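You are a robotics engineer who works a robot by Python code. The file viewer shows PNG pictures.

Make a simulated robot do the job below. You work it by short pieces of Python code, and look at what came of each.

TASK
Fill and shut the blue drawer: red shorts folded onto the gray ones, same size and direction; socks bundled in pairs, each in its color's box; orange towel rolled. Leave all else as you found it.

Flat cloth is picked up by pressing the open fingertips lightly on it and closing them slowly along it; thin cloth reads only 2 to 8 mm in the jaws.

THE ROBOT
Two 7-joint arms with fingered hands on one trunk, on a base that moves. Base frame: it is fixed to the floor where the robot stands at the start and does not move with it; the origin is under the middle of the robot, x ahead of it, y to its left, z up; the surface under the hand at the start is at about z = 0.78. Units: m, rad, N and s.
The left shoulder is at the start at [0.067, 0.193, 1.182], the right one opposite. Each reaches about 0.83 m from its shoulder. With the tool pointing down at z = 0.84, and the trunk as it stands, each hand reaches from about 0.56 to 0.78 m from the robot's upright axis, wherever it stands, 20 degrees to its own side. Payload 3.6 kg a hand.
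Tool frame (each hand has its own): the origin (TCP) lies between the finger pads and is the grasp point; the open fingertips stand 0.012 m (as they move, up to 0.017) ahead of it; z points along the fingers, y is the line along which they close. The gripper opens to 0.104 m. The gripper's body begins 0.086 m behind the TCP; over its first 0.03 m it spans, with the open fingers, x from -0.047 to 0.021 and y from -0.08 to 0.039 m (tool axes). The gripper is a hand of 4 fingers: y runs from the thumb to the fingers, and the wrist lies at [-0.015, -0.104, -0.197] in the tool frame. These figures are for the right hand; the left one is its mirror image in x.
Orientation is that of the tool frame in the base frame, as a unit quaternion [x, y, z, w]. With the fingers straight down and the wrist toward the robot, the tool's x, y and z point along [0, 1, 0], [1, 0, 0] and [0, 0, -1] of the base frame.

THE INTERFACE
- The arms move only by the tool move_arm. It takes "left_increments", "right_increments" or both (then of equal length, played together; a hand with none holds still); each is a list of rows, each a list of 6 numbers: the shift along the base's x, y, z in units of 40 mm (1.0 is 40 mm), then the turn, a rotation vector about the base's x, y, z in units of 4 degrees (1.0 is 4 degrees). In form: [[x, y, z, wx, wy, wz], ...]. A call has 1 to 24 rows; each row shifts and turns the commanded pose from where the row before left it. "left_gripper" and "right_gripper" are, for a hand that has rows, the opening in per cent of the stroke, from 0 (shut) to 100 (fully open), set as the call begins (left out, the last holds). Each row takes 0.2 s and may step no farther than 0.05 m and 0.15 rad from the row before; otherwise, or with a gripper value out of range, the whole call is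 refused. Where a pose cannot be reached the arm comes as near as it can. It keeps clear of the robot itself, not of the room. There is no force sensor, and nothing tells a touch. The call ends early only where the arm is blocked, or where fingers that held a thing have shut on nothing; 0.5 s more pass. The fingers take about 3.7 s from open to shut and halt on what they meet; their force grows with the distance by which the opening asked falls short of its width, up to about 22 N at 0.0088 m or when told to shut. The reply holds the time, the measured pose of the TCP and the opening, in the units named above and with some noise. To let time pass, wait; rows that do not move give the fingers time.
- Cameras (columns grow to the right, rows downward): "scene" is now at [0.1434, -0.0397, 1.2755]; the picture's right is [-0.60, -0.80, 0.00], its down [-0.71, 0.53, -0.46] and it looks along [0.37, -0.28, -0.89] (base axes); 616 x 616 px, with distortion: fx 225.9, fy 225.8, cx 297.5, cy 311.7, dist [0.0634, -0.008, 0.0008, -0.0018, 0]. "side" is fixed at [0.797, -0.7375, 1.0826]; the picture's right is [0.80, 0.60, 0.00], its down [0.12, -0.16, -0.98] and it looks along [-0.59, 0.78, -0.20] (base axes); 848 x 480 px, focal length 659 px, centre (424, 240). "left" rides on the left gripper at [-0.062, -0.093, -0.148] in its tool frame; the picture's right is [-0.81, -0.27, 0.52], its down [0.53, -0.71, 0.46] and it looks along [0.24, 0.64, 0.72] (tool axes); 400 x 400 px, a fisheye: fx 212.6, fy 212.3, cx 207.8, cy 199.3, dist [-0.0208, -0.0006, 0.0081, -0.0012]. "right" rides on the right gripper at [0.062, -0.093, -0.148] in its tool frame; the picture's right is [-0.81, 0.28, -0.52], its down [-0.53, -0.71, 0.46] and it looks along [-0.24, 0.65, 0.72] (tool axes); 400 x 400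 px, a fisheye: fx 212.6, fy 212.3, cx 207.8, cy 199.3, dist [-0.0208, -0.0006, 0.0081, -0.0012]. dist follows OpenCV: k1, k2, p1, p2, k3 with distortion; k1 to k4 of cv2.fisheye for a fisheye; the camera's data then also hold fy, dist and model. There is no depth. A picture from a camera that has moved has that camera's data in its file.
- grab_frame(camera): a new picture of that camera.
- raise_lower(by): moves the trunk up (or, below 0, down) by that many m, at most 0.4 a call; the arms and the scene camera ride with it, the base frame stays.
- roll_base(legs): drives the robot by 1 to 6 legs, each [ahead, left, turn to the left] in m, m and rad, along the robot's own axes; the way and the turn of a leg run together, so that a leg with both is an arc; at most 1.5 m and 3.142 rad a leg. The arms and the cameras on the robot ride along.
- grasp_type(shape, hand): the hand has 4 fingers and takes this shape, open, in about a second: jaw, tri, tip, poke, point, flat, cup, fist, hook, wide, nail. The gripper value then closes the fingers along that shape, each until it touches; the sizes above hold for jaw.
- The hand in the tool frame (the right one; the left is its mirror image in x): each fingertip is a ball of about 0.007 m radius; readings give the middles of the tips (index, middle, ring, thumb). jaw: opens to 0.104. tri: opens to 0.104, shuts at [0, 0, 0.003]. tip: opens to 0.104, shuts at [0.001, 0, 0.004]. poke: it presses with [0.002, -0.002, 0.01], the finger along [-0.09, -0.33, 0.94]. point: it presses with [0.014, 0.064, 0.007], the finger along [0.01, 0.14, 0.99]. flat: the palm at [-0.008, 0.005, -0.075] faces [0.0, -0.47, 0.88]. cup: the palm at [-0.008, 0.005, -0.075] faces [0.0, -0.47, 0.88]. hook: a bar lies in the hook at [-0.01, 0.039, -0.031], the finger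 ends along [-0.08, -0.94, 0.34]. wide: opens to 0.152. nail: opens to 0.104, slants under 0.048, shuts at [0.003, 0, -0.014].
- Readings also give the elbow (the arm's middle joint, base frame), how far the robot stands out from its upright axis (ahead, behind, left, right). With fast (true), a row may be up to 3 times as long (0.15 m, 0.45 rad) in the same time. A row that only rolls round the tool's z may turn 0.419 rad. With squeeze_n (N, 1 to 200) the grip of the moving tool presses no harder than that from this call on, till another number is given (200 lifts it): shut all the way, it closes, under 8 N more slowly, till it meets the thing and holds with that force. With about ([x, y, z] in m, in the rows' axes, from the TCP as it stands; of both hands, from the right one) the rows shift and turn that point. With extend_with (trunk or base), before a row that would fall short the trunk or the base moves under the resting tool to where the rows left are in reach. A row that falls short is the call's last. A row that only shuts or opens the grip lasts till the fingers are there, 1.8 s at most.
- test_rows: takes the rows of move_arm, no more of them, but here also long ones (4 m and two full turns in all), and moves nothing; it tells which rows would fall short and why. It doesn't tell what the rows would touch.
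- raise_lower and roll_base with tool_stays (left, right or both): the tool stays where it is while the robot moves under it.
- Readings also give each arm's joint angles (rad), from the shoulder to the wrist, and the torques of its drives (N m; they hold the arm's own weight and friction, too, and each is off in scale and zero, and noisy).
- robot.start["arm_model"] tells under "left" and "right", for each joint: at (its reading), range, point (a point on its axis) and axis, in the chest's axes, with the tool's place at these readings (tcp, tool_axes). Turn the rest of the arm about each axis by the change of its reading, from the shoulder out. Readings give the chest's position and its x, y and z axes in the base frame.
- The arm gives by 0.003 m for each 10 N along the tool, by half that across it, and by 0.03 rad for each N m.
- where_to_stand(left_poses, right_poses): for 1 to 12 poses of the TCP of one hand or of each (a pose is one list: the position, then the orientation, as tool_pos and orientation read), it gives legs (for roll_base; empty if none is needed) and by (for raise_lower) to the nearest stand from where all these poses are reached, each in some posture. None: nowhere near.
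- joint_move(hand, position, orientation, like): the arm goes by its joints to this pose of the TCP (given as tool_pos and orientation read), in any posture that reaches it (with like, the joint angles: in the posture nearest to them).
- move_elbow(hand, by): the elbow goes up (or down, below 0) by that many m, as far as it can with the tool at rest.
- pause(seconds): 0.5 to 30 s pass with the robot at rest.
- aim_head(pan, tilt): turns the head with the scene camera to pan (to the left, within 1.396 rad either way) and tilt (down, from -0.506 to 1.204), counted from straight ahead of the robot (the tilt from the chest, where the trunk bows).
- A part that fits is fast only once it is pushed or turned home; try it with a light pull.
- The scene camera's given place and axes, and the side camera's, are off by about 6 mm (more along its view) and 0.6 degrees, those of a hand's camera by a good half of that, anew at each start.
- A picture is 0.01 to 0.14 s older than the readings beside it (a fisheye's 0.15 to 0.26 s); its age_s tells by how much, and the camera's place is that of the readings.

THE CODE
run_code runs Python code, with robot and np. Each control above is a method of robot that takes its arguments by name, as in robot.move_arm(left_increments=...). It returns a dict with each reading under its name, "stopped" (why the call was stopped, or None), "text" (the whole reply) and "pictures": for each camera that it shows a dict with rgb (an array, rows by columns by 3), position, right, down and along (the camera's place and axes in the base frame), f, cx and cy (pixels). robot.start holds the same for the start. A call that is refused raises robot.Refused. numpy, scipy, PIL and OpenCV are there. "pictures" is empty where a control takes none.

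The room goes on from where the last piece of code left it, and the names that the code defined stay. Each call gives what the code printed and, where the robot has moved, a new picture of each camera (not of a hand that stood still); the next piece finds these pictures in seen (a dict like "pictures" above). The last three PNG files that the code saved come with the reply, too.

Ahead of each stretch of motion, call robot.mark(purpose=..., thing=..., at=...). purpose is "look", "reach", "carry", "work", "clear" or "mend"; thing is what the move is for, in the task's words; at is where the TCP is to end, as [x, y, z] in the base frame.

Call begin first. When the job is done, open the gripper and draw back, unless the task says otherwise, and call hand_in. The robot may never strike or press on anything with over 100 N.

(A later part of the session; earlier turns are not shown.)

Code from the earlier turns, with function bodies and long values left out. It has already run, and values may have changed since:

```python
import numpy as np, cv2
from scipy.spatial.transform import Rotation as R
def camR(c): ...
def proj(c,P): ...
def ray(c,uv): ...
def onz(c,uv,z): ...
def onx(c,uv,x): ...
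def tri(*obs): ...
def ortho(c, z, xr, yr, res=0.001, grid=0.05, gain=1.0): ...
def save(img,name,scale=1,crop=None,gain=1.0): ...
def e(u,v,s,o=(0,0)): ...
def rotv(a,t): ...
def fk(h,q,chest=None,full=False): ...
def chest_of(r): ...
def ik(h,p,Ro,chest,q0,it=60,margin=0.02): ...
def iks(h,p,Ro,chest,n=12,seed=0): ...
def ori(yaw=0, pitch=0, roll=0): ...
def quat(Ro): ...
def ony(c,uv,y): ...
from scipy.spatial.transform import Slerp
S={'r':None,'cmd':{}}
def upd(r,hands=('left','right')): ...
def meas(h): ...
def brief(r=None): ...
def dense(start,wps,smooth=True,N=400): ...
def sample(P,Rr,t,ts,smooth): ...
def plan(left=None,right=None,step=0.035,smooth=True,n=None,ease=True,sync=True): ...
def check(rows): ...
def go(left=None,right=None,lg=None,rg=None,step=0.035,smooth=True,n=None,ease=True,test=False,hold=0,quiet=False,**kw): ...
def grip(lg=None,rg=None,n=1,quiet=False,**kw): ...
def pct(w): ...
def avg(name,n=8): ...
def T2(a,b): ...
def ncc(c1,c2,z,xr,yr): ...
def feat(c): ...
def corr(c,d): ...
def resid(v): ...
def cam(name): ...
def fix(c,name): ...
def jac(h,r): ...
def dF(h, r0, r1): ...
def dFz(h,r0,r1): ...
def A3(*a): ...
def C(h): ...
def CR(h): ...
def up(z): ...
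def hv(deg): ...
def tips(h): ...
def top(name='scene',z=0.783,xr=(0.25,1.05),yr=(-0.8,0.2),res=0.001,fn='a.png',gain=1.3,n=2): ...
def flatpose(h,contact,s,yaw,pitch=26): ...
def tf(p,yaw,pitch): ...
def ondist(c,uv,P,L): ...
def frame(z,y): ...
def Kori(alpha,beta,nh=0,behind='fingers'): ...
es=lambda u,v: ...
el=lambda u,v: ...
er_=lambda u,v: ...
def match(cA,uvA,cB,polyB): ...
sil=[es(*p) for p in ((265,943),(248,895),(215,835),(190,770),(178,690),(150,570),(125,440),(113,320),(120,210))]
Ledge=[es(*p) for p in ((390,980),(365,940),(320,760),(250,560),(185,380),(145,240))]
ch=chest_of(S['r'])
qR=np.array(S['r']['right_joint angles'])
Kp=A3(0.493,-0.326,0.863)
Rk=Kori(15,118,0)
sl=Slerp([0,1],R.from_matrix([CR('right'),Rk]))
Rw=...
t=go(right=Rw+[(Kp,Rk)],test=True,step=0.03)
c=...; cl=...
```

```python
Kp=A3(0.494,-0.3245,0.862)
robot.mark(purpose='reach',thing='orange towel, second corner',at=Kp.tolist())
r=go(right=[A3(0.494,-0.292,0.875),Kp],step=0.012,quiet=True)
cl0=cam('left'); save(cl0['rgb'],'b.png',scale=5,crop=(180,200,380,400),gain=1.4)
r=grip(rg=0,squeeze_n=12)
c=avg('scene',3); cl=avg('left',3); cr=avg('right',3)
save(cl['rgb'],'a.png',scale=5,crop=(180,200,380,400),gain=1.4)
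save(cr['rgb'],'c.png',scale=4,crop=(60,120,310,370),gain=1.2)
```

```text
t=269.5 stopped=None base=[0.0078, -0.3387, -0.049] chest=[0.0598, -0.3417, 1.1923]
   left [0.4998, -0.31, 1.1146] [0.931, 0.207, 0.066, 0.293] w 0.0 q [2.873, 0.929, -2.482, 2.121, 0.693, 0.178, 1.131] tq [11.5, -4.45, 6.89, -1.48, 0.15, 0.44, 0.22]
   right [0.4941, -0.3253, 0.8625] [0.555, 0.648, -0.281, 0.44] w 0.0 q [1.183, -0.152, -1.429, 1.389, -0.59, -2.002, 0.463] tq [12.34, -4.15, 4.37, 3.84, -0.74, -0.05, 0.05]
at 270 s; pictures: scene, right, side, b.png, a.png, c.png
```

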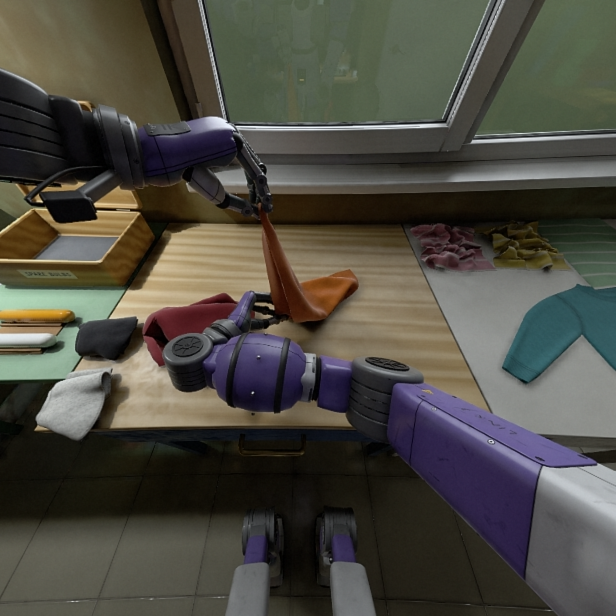

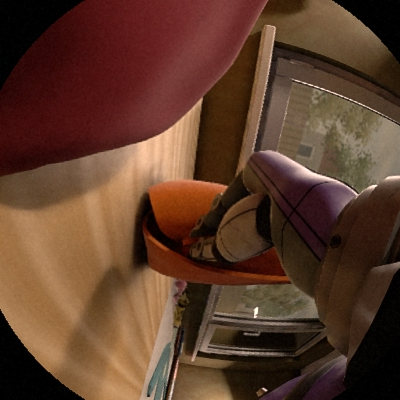

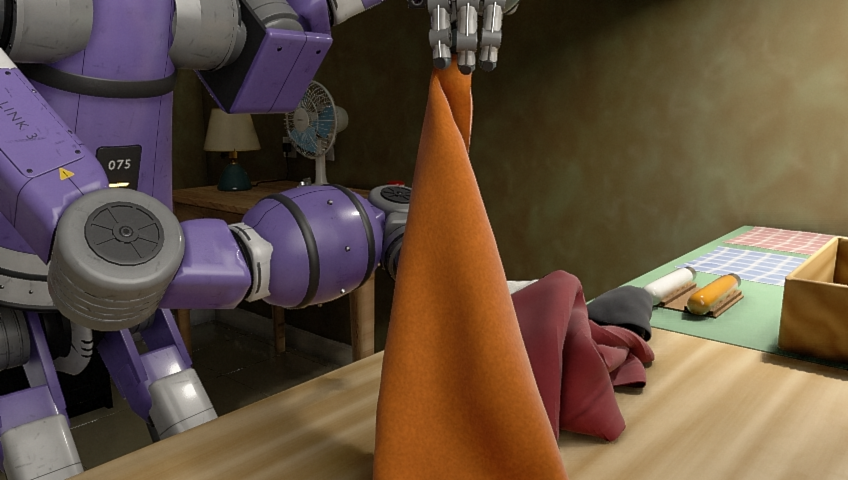

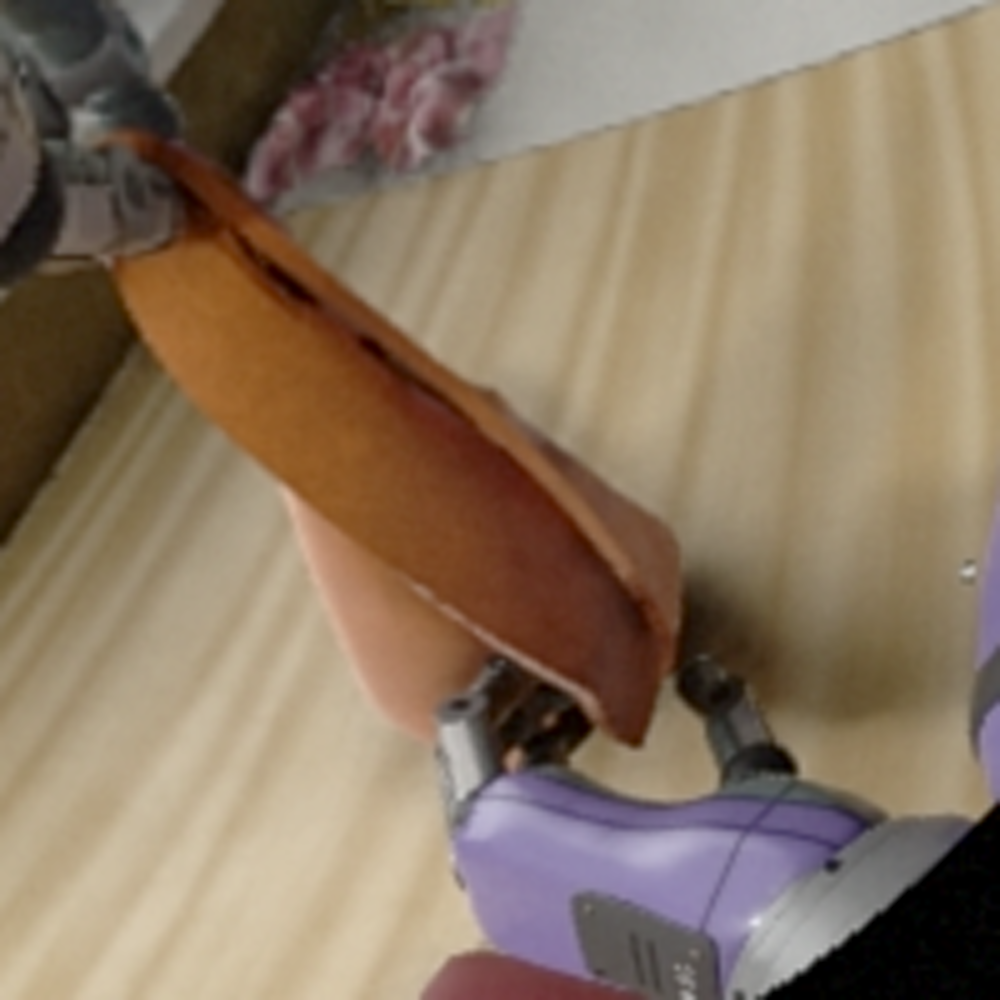

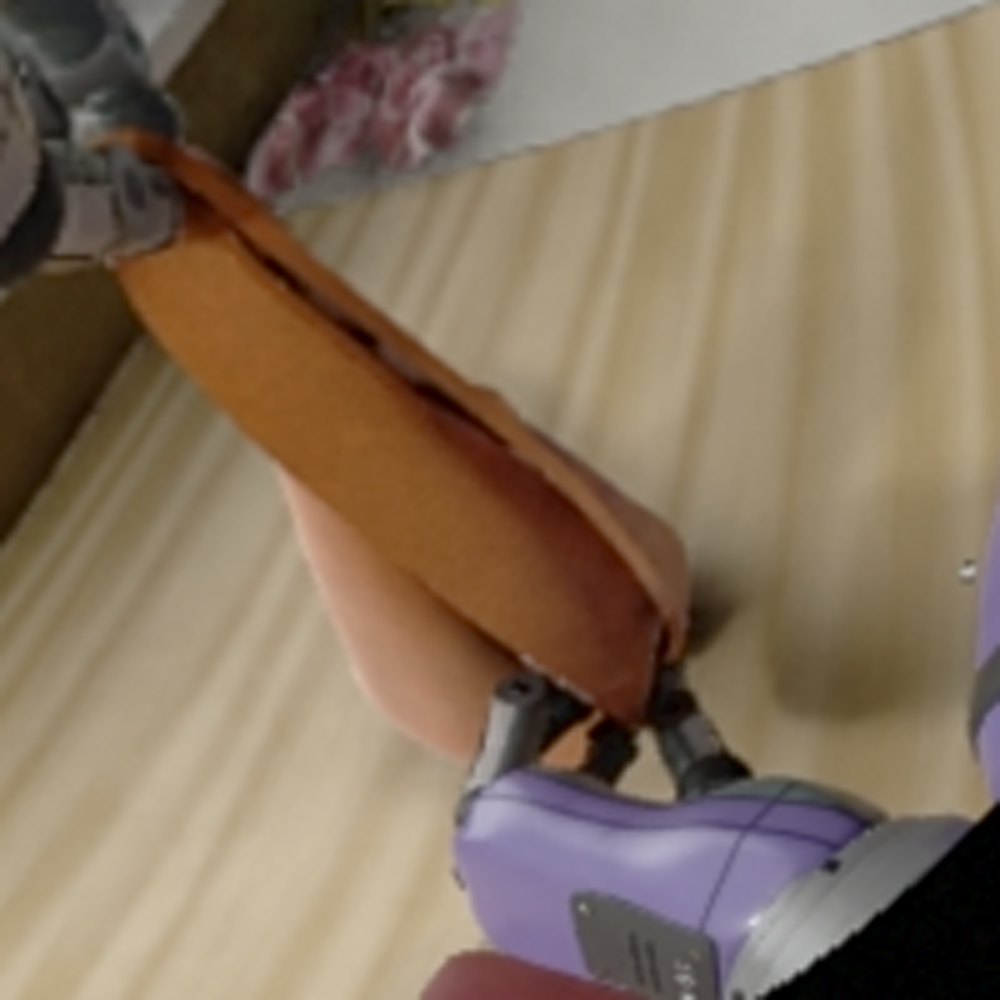

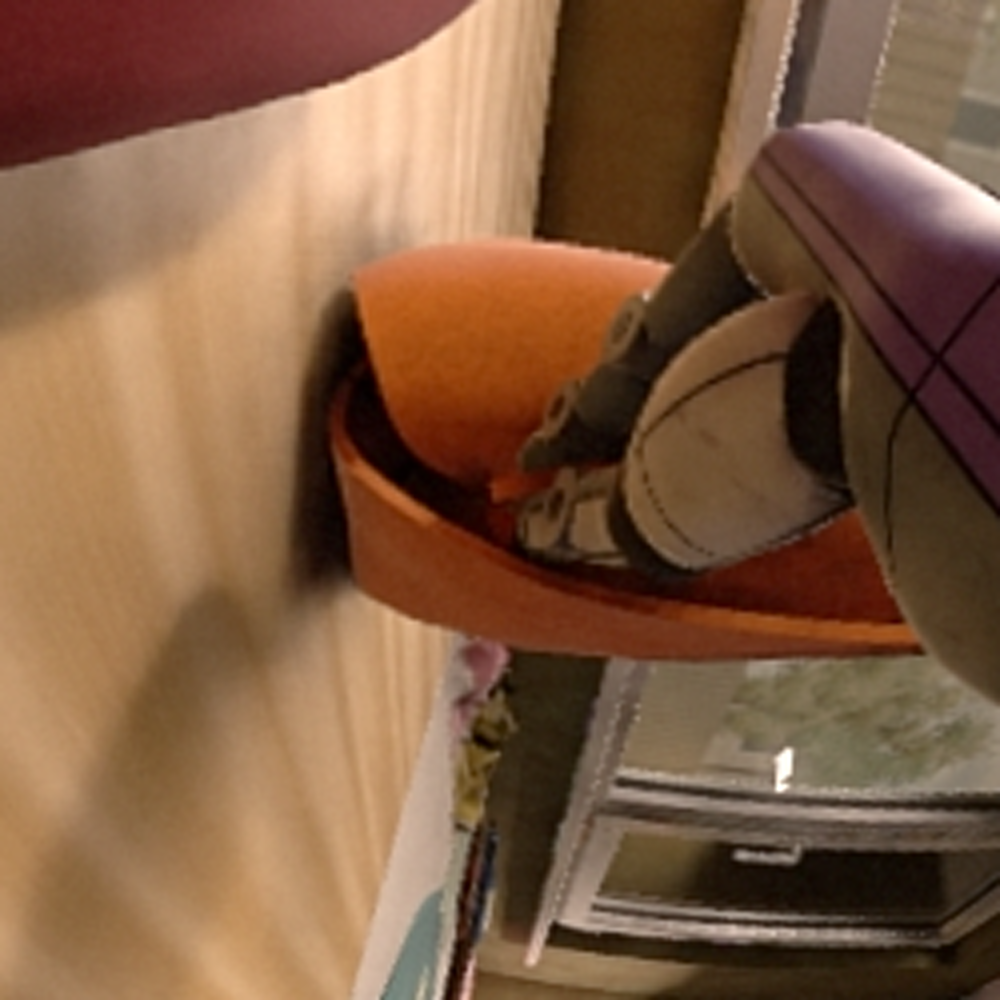

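```python
def unit(v): v=np.array(v,float); return v/np.linalg.norm(v)
Rr1=ori(45,60); sl=Slerp([0,1],R.from_matrix([CR('right'),Rr1]))
Ls=[(A3(0.585,-0.31,1.24),ori(-60,47)),(A3(0.68,-0.32,1.335),ori(-52,58)),(A3(0.71,-0.35,1.335),ori(-47,60)),(A3(0.72,-0.375,1.31),ori(-45,60))]
ds=[(-0.33,0.0,-0.94),(-0.58,-0.3,-0.75),(-0.45,-0.76,-0.45),(0,-1,0)]
Rs=[(Ls[i][0]+0.247*unit(ds[i]),sl(f_).as_matrix()) for i,f_ in enumerate((0.15,0.45,0.75,1.0))]
rows,poses=plan(Ls,Rs,0.028); print(np.linalg.norm(poses['left'][0]-poses['right'][0],axis=1).round(3))
t=go(left=Ls,right=Rs,test=True,step=0.028)
```

```text
[0.253 0.252 0.251 0.25  0.249 0.248 0.247 0.247 0.249 0.251 0.252 0.25
 0.244 0.24  0.24  0.242 0.245 0.247 0.246 0.245 0.243 0.242 0.242 0.245
 0.247]
rows 24 every row is in reach
left fingertips at the last pose, as now bent (base frame): [[0.72, -0.384, 1.313], [0.732, -0.37, 1.31], [0.74, -0.355, 1.31], [0.719, -0.374, 1.303]]
right fingertips at the last pose, as now bent (base frame): [[0.72, -0.616, 1.311], [0.733, -0.626, 1.311], [0.741, -0.642, 1.31], [0.72, -0.624, 1.301]]
at 270 s; pictures: scene, side
```

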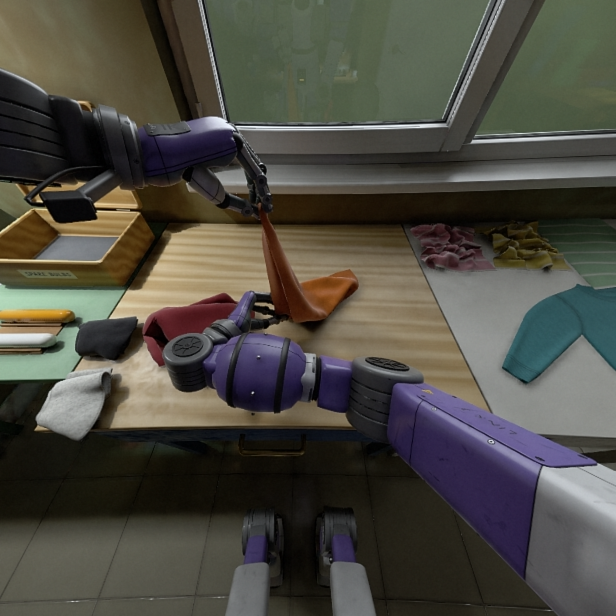

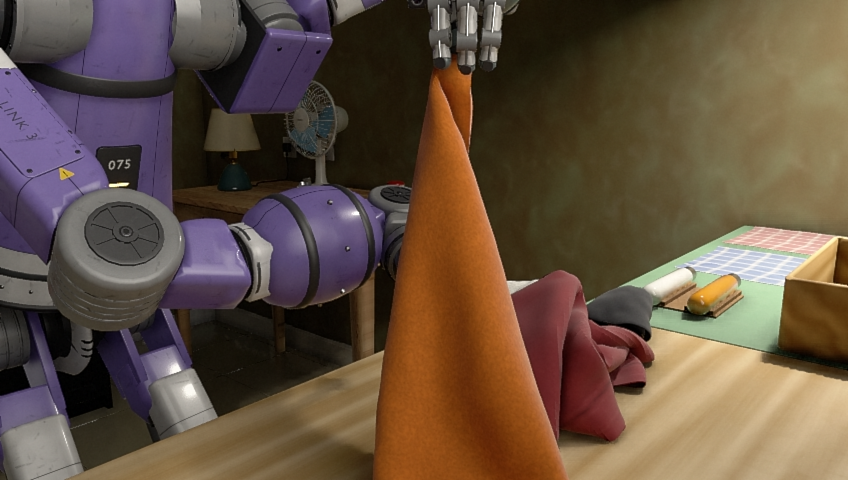

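```python
Rs=[(Ls[i][0]+L_*unit(ds[i]),sl(f_).as_matrix()) for i,(f_,L_) in enumerate(((0.15,0.243),(0.45,0.238),(0.75,0.24),(1.0,0.24)))]
robot.mark(purpose='work',thing='orange towel, spread by two corners',at=Rs[-1][0].tolist())
r=go(left=Ls,right=Rs,step=0.026,hold=2)
```

```text
t=276.0 stopped=None base=[0.0078, -0.3387, -0.049] chest=[0.0598, -0.3418, 1.1921]
   left [0.7199, -0.3749, 1.3095] [0.801, 0.331, 0.19, 0.462] w 0.0 q [2.391, 0.569, -1.709, 1.333, 0.309, -0.021, 1.536] tq [17.25, -1.01, 7.75, -1.32, -0.02, -0.03, 0.23]
   right [0.7204, -0.6156, 1.3102] [0.332, 0.801, 0.461, 0.191] w 0.0 q [1.904, 0.379, 0.122, 0.757, 1.407, -1.264, -0.948] tq [20.49, 0.62, 0.55, 5.78, 0.72, 0.82, 0.08]
at 276 s; pictures: scene, right, left, side
```

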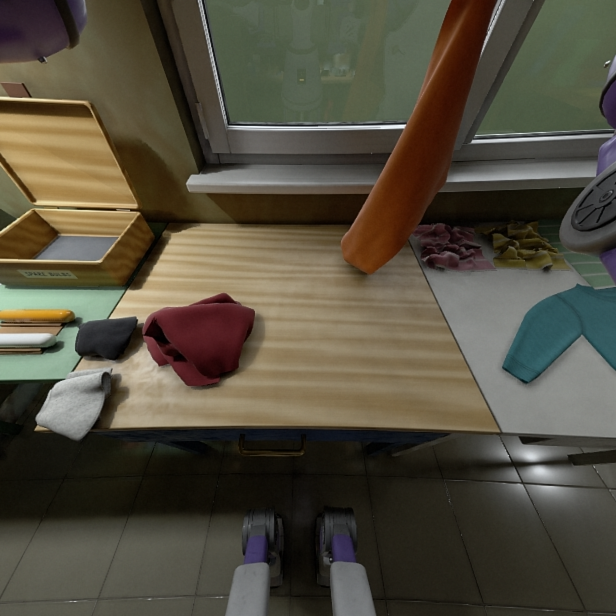

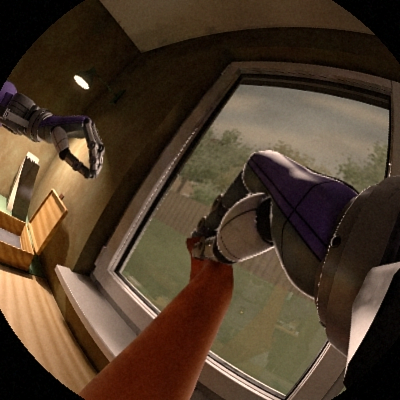

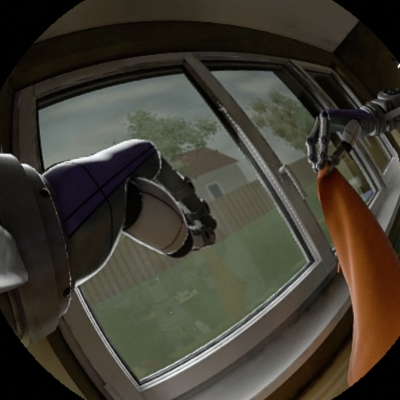

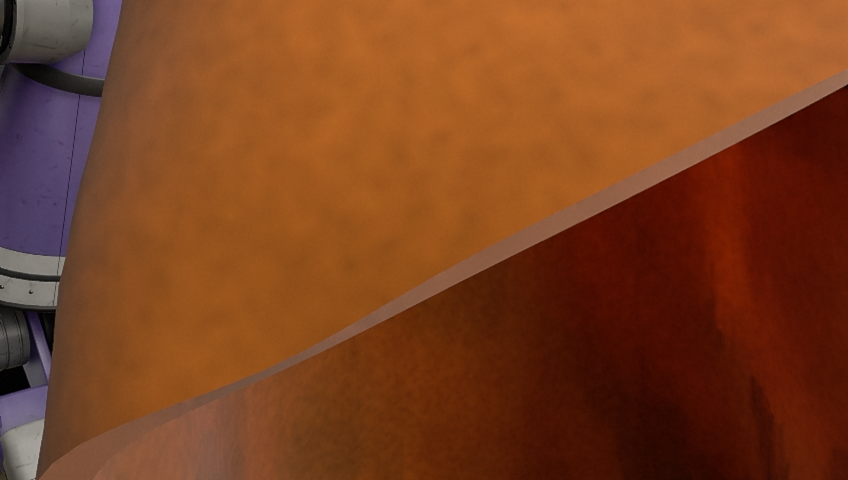

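```python
r=robot.pause(seconds=2); S['r']=r
c=avg('scene',4); cl=avg('left',4); cr=avg('right',3); c2=avg('side',1)
save(c['rgb'],'a.png',scale=4,crop=(310,0,530,300),gain=1.8)
save(cl['rgb'],'b.png',scale=4.5,crop=(240,130,400,400),gain=1.5)
save(cr['rgb'],'c.png',scale=4,crop=(50,190,290,400),gain=1.5)
```

```text
at 282 s; pictures: scene, side, a.png, b.png, c.png
```

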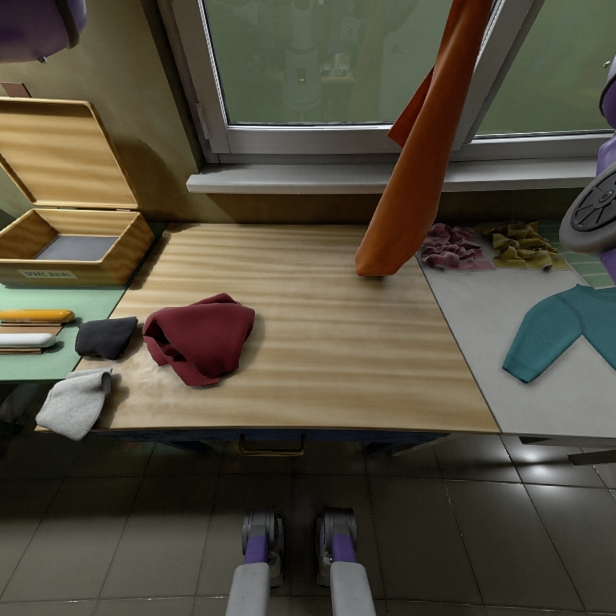

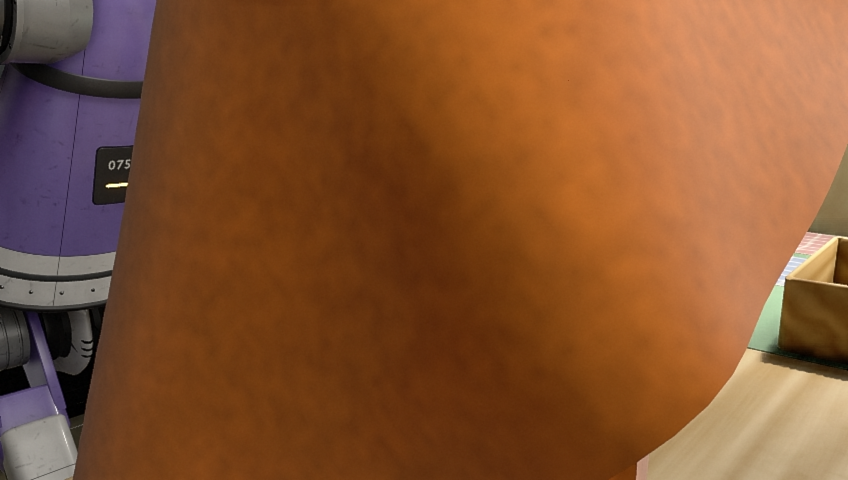

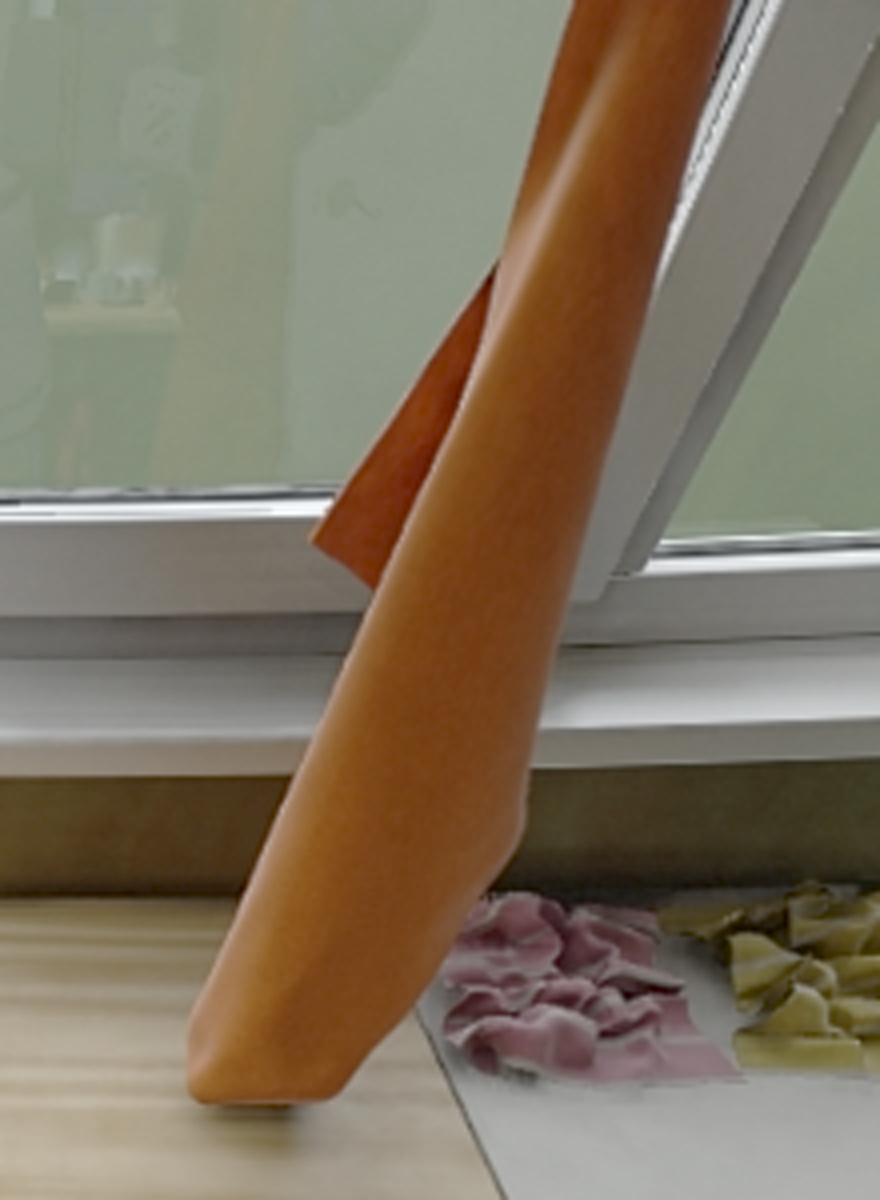

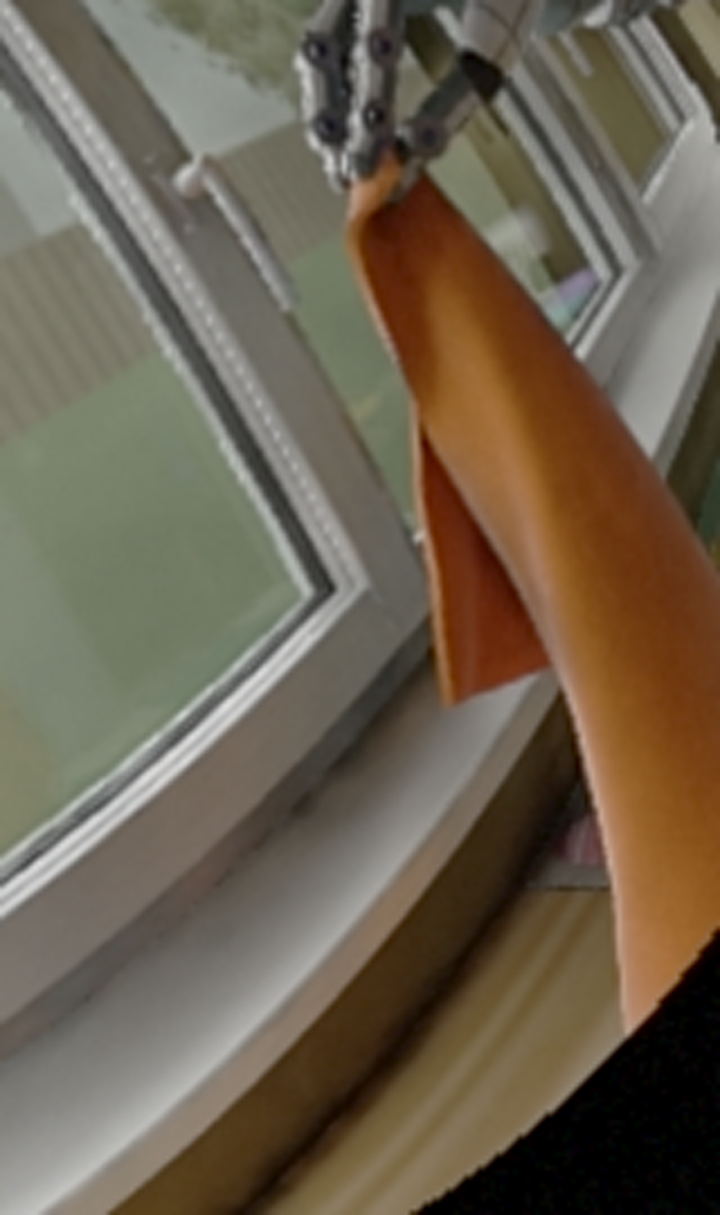

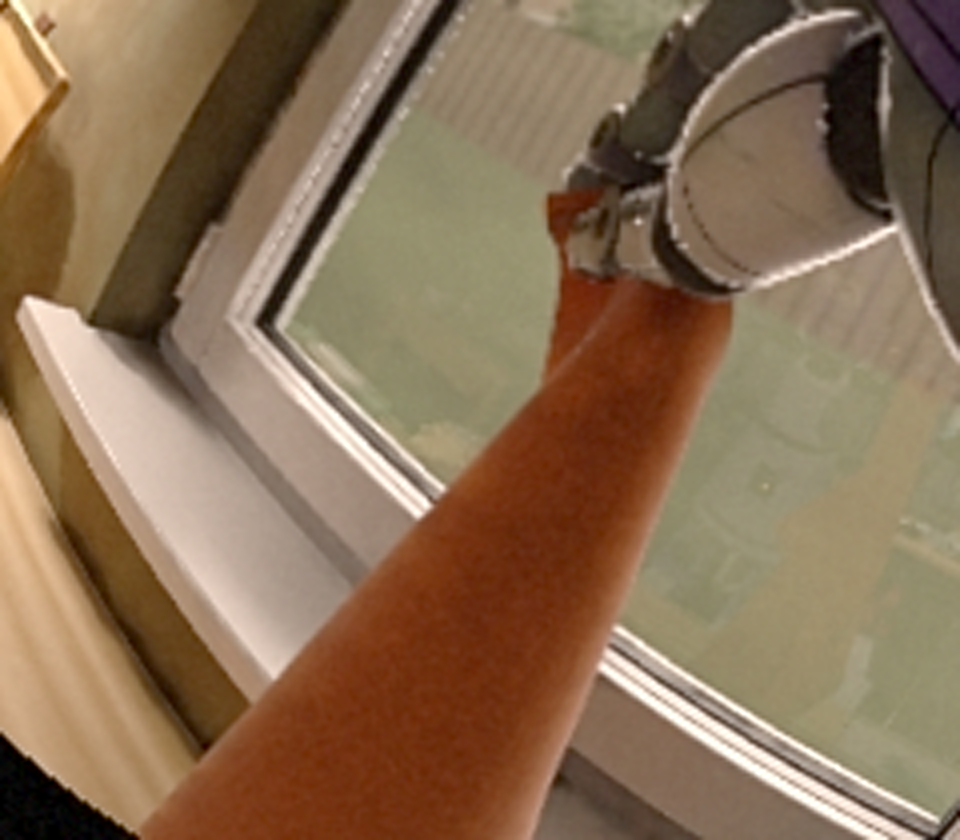

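```python
c=avg('scene',3); cl=avg('left',3)
save(c['rgb'],'a.png',scale=10,crop=(370,50,460,170),gain=1.8)
save(cl['rgb'],'b.png',scale=10,crop=(310,205,390,305),gain=1.6)
es=lambda u,v:(310+(u+.5)/4-.5,(v+.5)/4-.5); el=lambda u,v:(240+(u+.5)/4.5-.5,130+(v+.5)/4.5-.5)
print(tri((c,es(310,540)),(cl,el(446,706))))
```

```text
(array([ 0.7824, -0.5741,  1.1111]), [0.0006, 0.0006])
at 285 s; pictures: a.png, b.png
```

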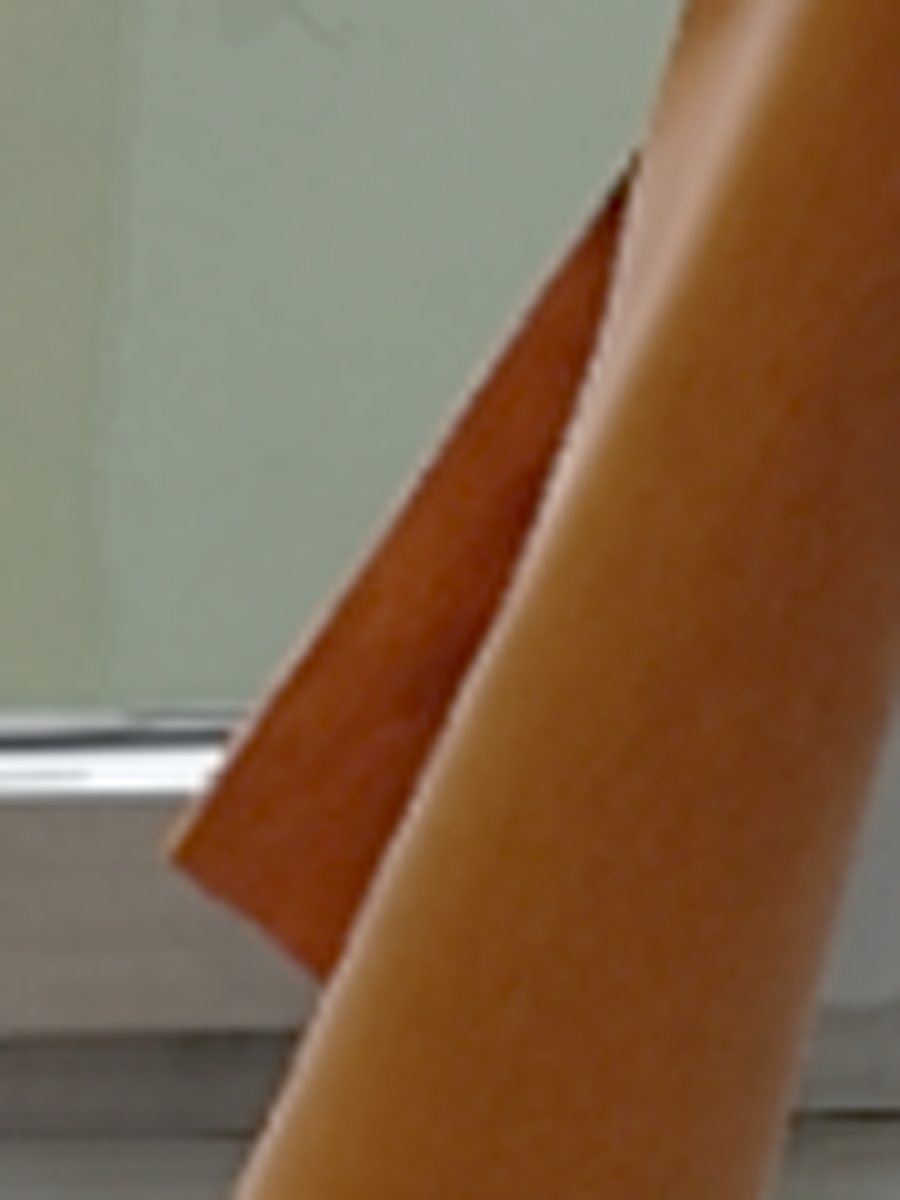

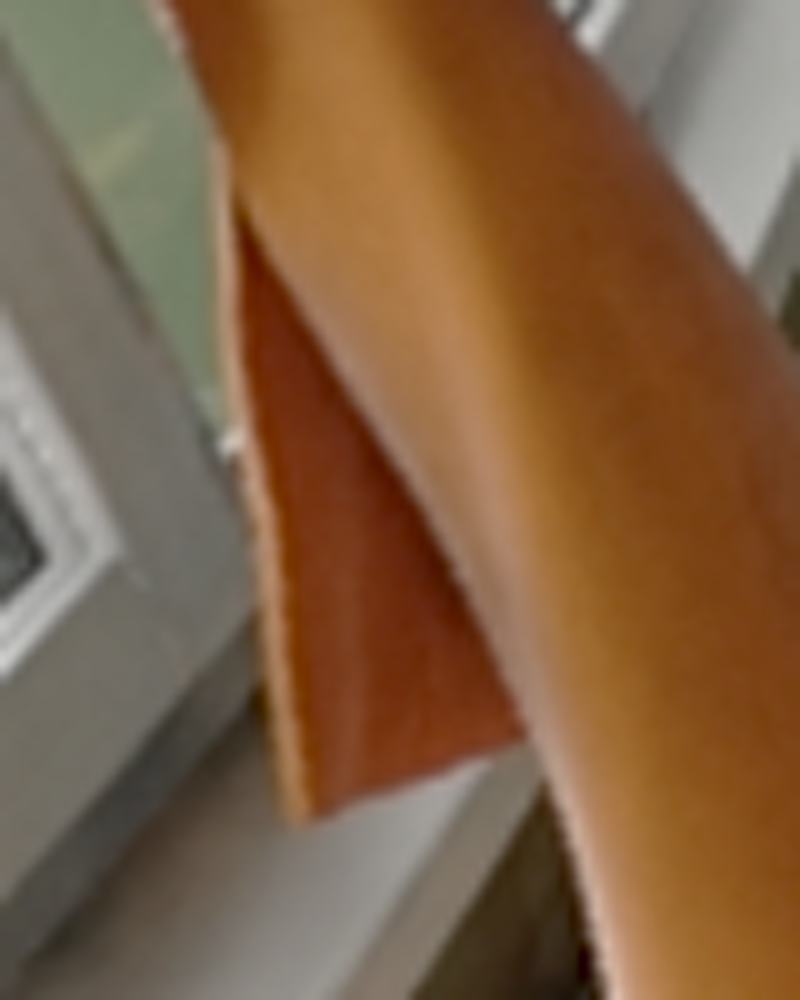

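```python
es=lambda u,v:(370+(u+.5)/10-.5,50+(v+.5)/10-.5); el=lambda u,v:(310+(u+.5)/10-.5,205+(v+.5)/10-.5)
Cn,er=tri((c,es(165,857)),(cl,el(297,827))); print(Cn,er)
side_=[el(*p) for p in ((297,827),(280,680),(255,520),(235,380),(225,230),(222,150))]
bot_=[el(*p) for p in ((297,827),(400,785),(525,738),(650,690))]
E1=[match(c,es(*p),cl,side_) for p in ((250,720),(350,590),(470,400),(590,220))]; E2=[match(c,es(*p),cl,bot_) for p in ((245,925),(322,985))]
print(E1); print(E2)
sil=[el(*p) for p in ((232,190),(330,360),(450,550),(530,740),(610,1000))]
print('body',[match(c,es(*p),cl,sil) for p in ((600,340),(500,620),(400,850),(300,1050))])
print(c['position'],cl['position'])
```

```text
[ 0.7797 -0.5712  1.111 ] [0.0004, 0.0004]
[(array([ 0.7779, -0.5811,  1.1338]), [0.0001, 0.0001]), (array([ 0.7805, -0.5952,  1.1524]), [0.0002, 0.0002]), (array([ 0.7778, -0.6064,  1.1786]), [0.0001, 0.0001]), (array([ 0.7725, -0.6158,  1.2012]), [0.0001, 0.0001])]
[(array([ 0.7872, -0.5964,  1.0962]), [0.0001, 0.0001]), (array([ 0.7936, -0.6212,  1.0821]), [0.0001, 0.0001])]
body [(array([ 0.7661, -0.6221,  1.1875]), [0.0001, 0.0001]), (array([ 0.7592, -0.6179,  1.1517]), [0.0002, 0.0002]), (array([ 0.7513, -0.6095,  1.1188]), [0.0001, 0.0001]), (array([ 0.7461, -0.5995,  1.0864]), [0.0002, 0.0002])]
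[ 0.17988647 -0.34565089  1.28747737] [ 0.55418713 -0.29628715  1.29747717]
at 285 s; pictures: none, as the robot has not moved
```

```python
robot.mark(purpose='mend',thing='orange towel, corner that slipped',at=[0.783,-0.597,1.119])
r=robot.roll_base(legs=[[0.0,-0.12,0.0]],tool_stays='both'); upd(r); brief(r)
def LKori(head,elev=0,tilt=0):
    z=hv(head)*np.cos(np.radians(elev))+up(np.sin(np.radians(elev))); y=hv(head+90)*np.cos(np.radians(tilt))+up(np.sin(np.radians(tilt)))
    return frame(z,y)
Rl=LKori(-62,-15); Cp=A3(0.783,-0.597,1.119)
sl=Slerp([0,1],R.from_matrix([CR('left'),Rl]))
Lw=[(A3(0.735,-0.44,1.19),sl(0.65).as_matrix()),(Cp-0.075*Rl[:,2]+A3(0.015,0,0),Rl)]
t=go(left=Lw+[(Cp,Rl)],test=True)
```

```text
t=288.5 stopped=None base=[0.0065, -0.4571, -0.051] chest=[0.0541, -0.4596, 1.1921]
   left [0.7201, -0.3729, 1.3093] [0.801, 0.331, 0.19, 0.462] w 0.0 q [2.468, 0.775, -1.843, 1.293, 0.316, 0.244, 1.566] tq [16.51, -3.0, 7.63, -1.16, 0.23, -0.01, 0.2]
   right [0.7207, -0.6133, 1.3101] [0.332, 0.8, 0.461, 0.192] w 0.0 q [1.766, 0.206, 0.028, 1.086, 1.265, -1.105, -0.705] tq [21.42, 0.71, 1.22, 4.9, 0.58, 0.97, 0.04]
rows 15 every row is in reach
left fingertips at the last pose, as now bent (base frame): [[0.792, -0.599, 1.124], [0.785, -0.597, 1.108], [0.783, -0.589, 1.093], [0.781, -0.601, 1.12]]
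at 289 s; pictures: scene, side
```

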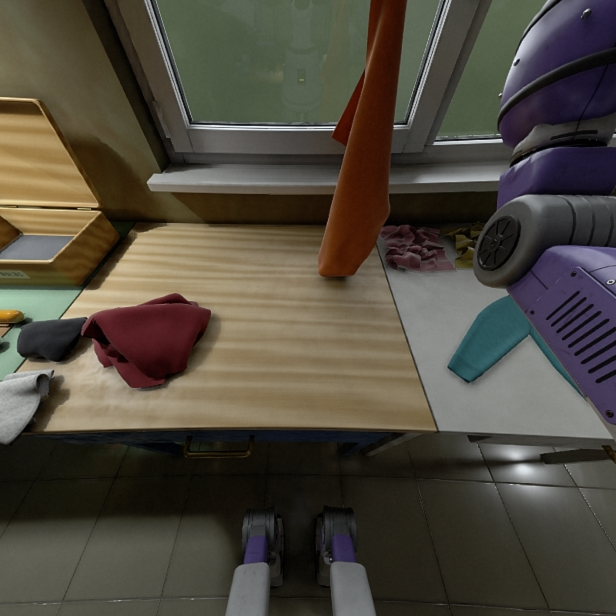

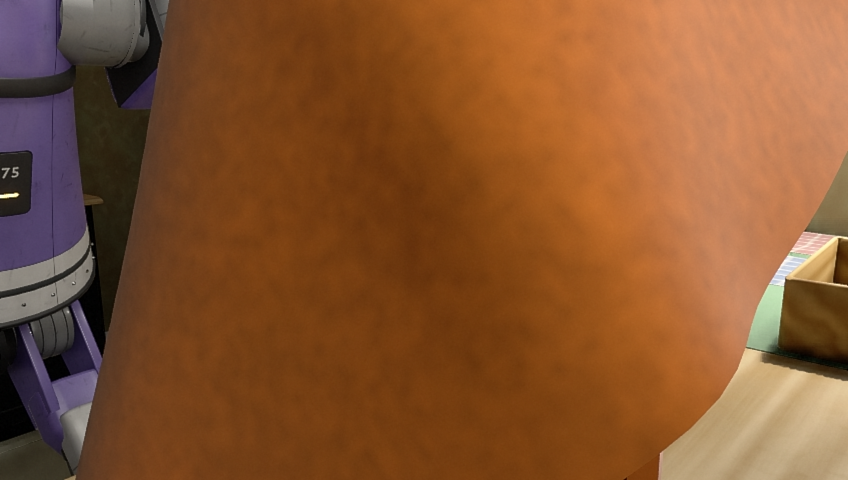

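```python
robot.mark(purpose='mend',thing='orange towel, corner that slipped',at=[0.788,-0.599,1.122])
Lw=[(A3(0.742,-0.44,1.19),sl(0.65).as_matrix()),(A3(0.775,-0.535,1.137),Rl)]
r=go(left=Lw,lg=pct(0.032),step=0.03)
c=avg('scene',3); cl=avg('left',3)
save(c['rgb'],'a.png',scale=9,crop=(280,70,390,180),gain=1.8)
save(cl['rgb'],'b.png',scale=5,crop=(150,140,350,340),gain=1.4)
print(tips('left'))
```

```text
t=292.1 stopped=None base=[0.0065, -0.4572, -0.051] chest=[0.0538, -0.4601, 1.193]
   left [0.7747, -0.5354, 1.1369] [0.407, 0.68, -0.315, 0.522] w 0.0288 q [1.785, 0.293, -1.14, 1.185, 0.414, -0.606, 2.203] tq [19.21, -0.79, 6.74, 3.37, -0.45, 0.72, 0.11]
   right [0.7207, -0.6142, 1.31] [0.332, 0.8, 0.461, 0.192] w 0.0 q [1.763, 0.206, 0.028, 1.086, 1.267, -1.103, -0.707] tq [21.87, 0.29, 1.11, 4.78, 0.56, 0.92, 0.06]
[[ 0.7967 -0.529   1.1414]
 [ 0.7947 -0.5252  1.1249]
 [ 0.791  -0.5182  1.1105]
 [ 0.7555 -0.5488  1.1362]]
at 292 s; pictures: scene, left, side, a.png, b.png
```

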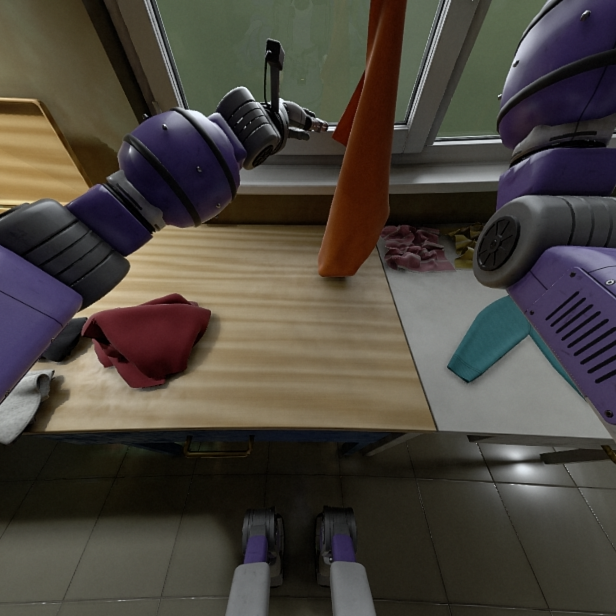

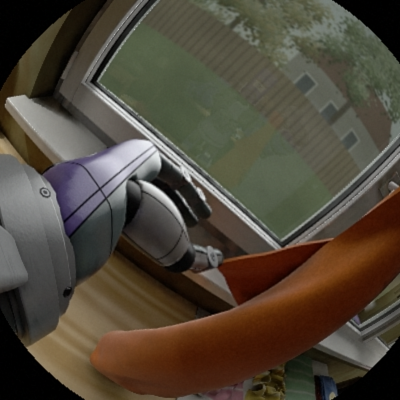

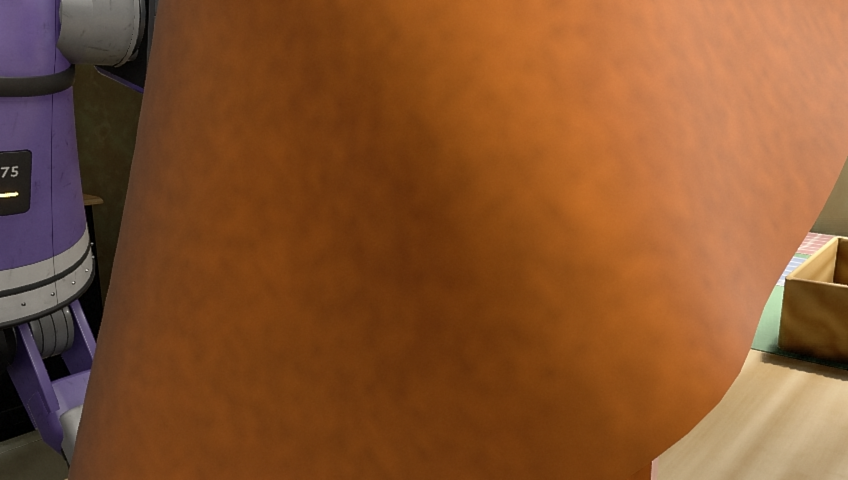

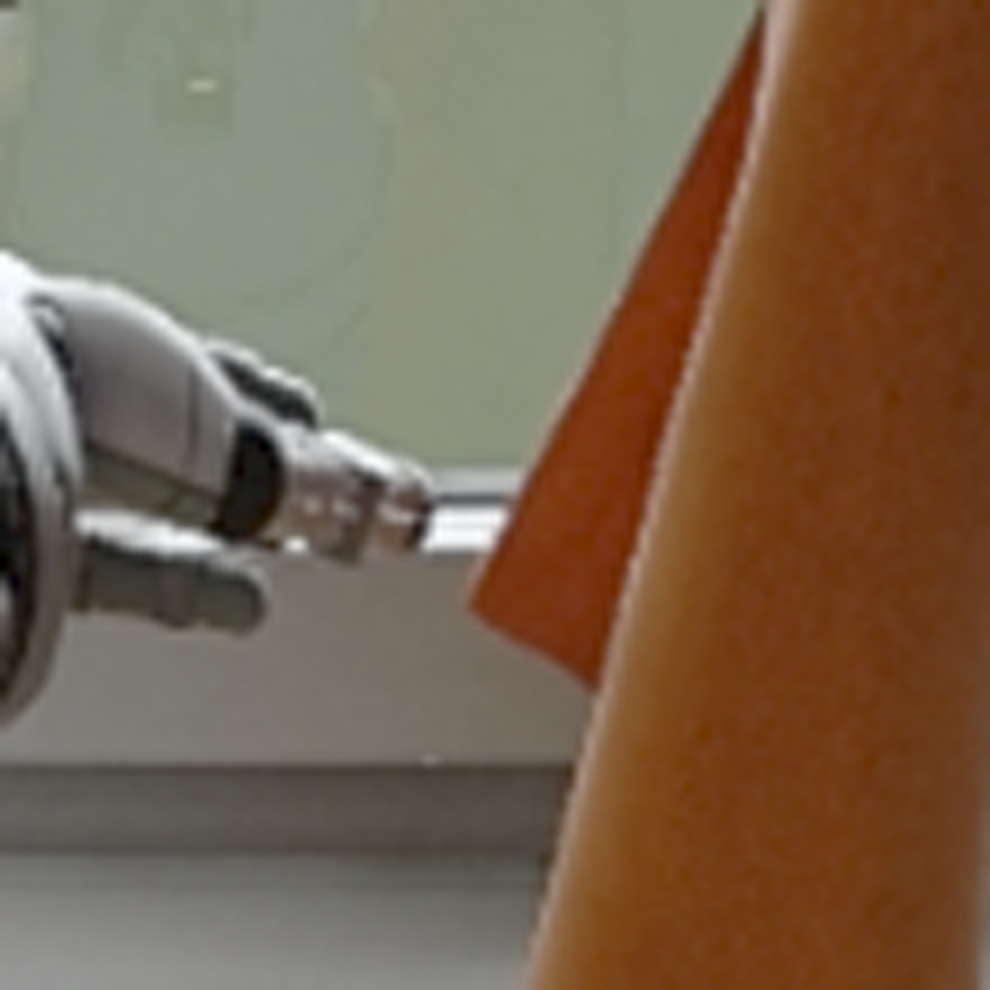

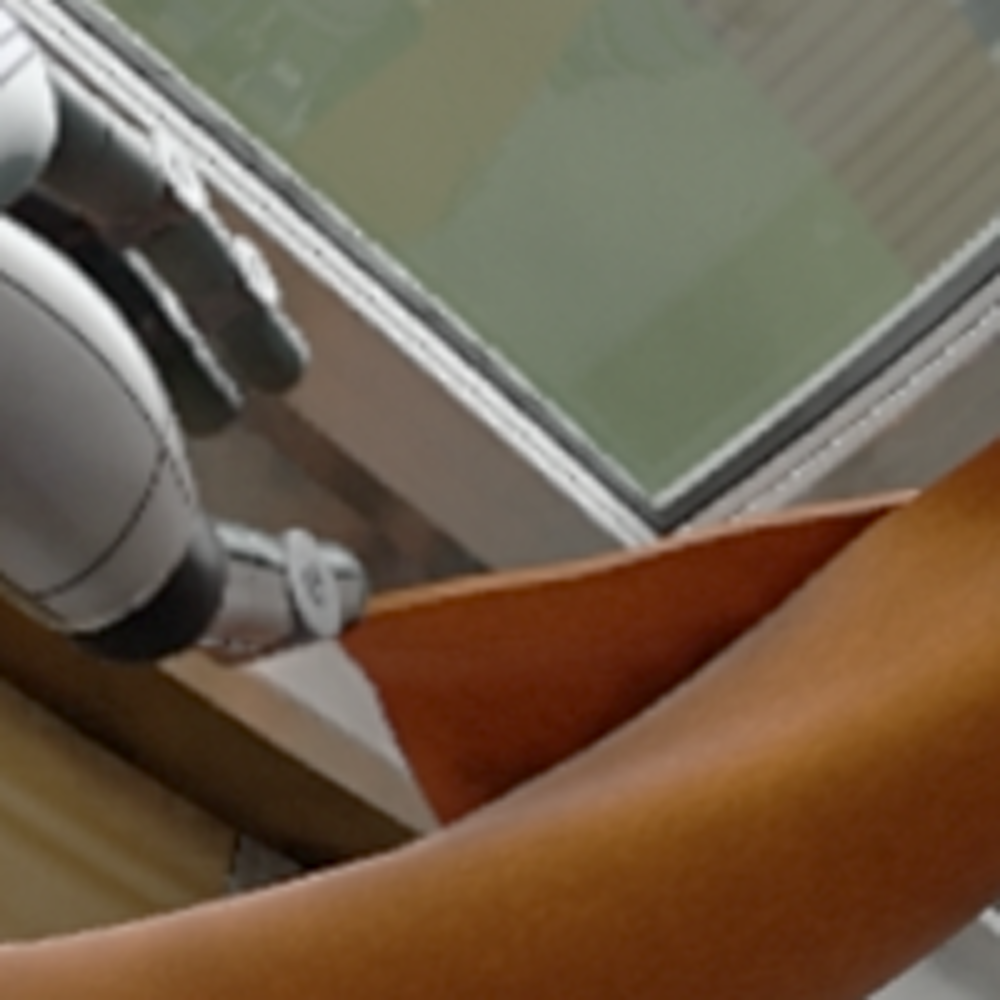

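```python
Cn,er=tri((c,(280+467.5/9-.5,70+603.5/9-.5)),(cl,(150+328/5-.5,140+612/5-.5))); print(Cn,er)
if np.linalg.norm(Cn-A3(0.78,-0.571,1.111))<0.012:
    Cp=Cn+A3(0.007,-0.028,0.011)
    r=go(left=[Cp+A3(-0.001,0.03,0.004),Cp],step=0.016,quiet=True)
    r=grip(lg=0,squeeze_n=15)
    cl=avg('left',3); save(cl['rgb'],'b.png',scale=5,crop=(150,140,350,340),gain=1.4)
```

```text
[ 0.7823 -0.5722  1.1113] [0.0003, 0.0003]
t=295.8 stopped=None base=[0.0065, -0.4572, -0.051] chest=[0.0539, -0.4601, 1.193]
   left [0.7892, -0.6006, 1.1221] [0.408, 0.68, -0.314, 0.522] w 0.0 q [1.796, 0.058, -1.117, 0.902, 0.323, -0.534, 2.199] tq [19.38, -1.12, 5.03, 4.14, -0.47, 0.64, 0.14]
   right [0.7207, -0.6142, 1.3101] [0.332, 0.8, 0.461, 0.192] w 0.0 q [1.763, 0.206, 0.028, 1.086, 1.267, -1.103, -0.707] tq [21.45, 0.58, 1.24, 5.04, 0.62, 0.94, 0.01]
at 296 s; pictures: scene, left, side, b.png
```

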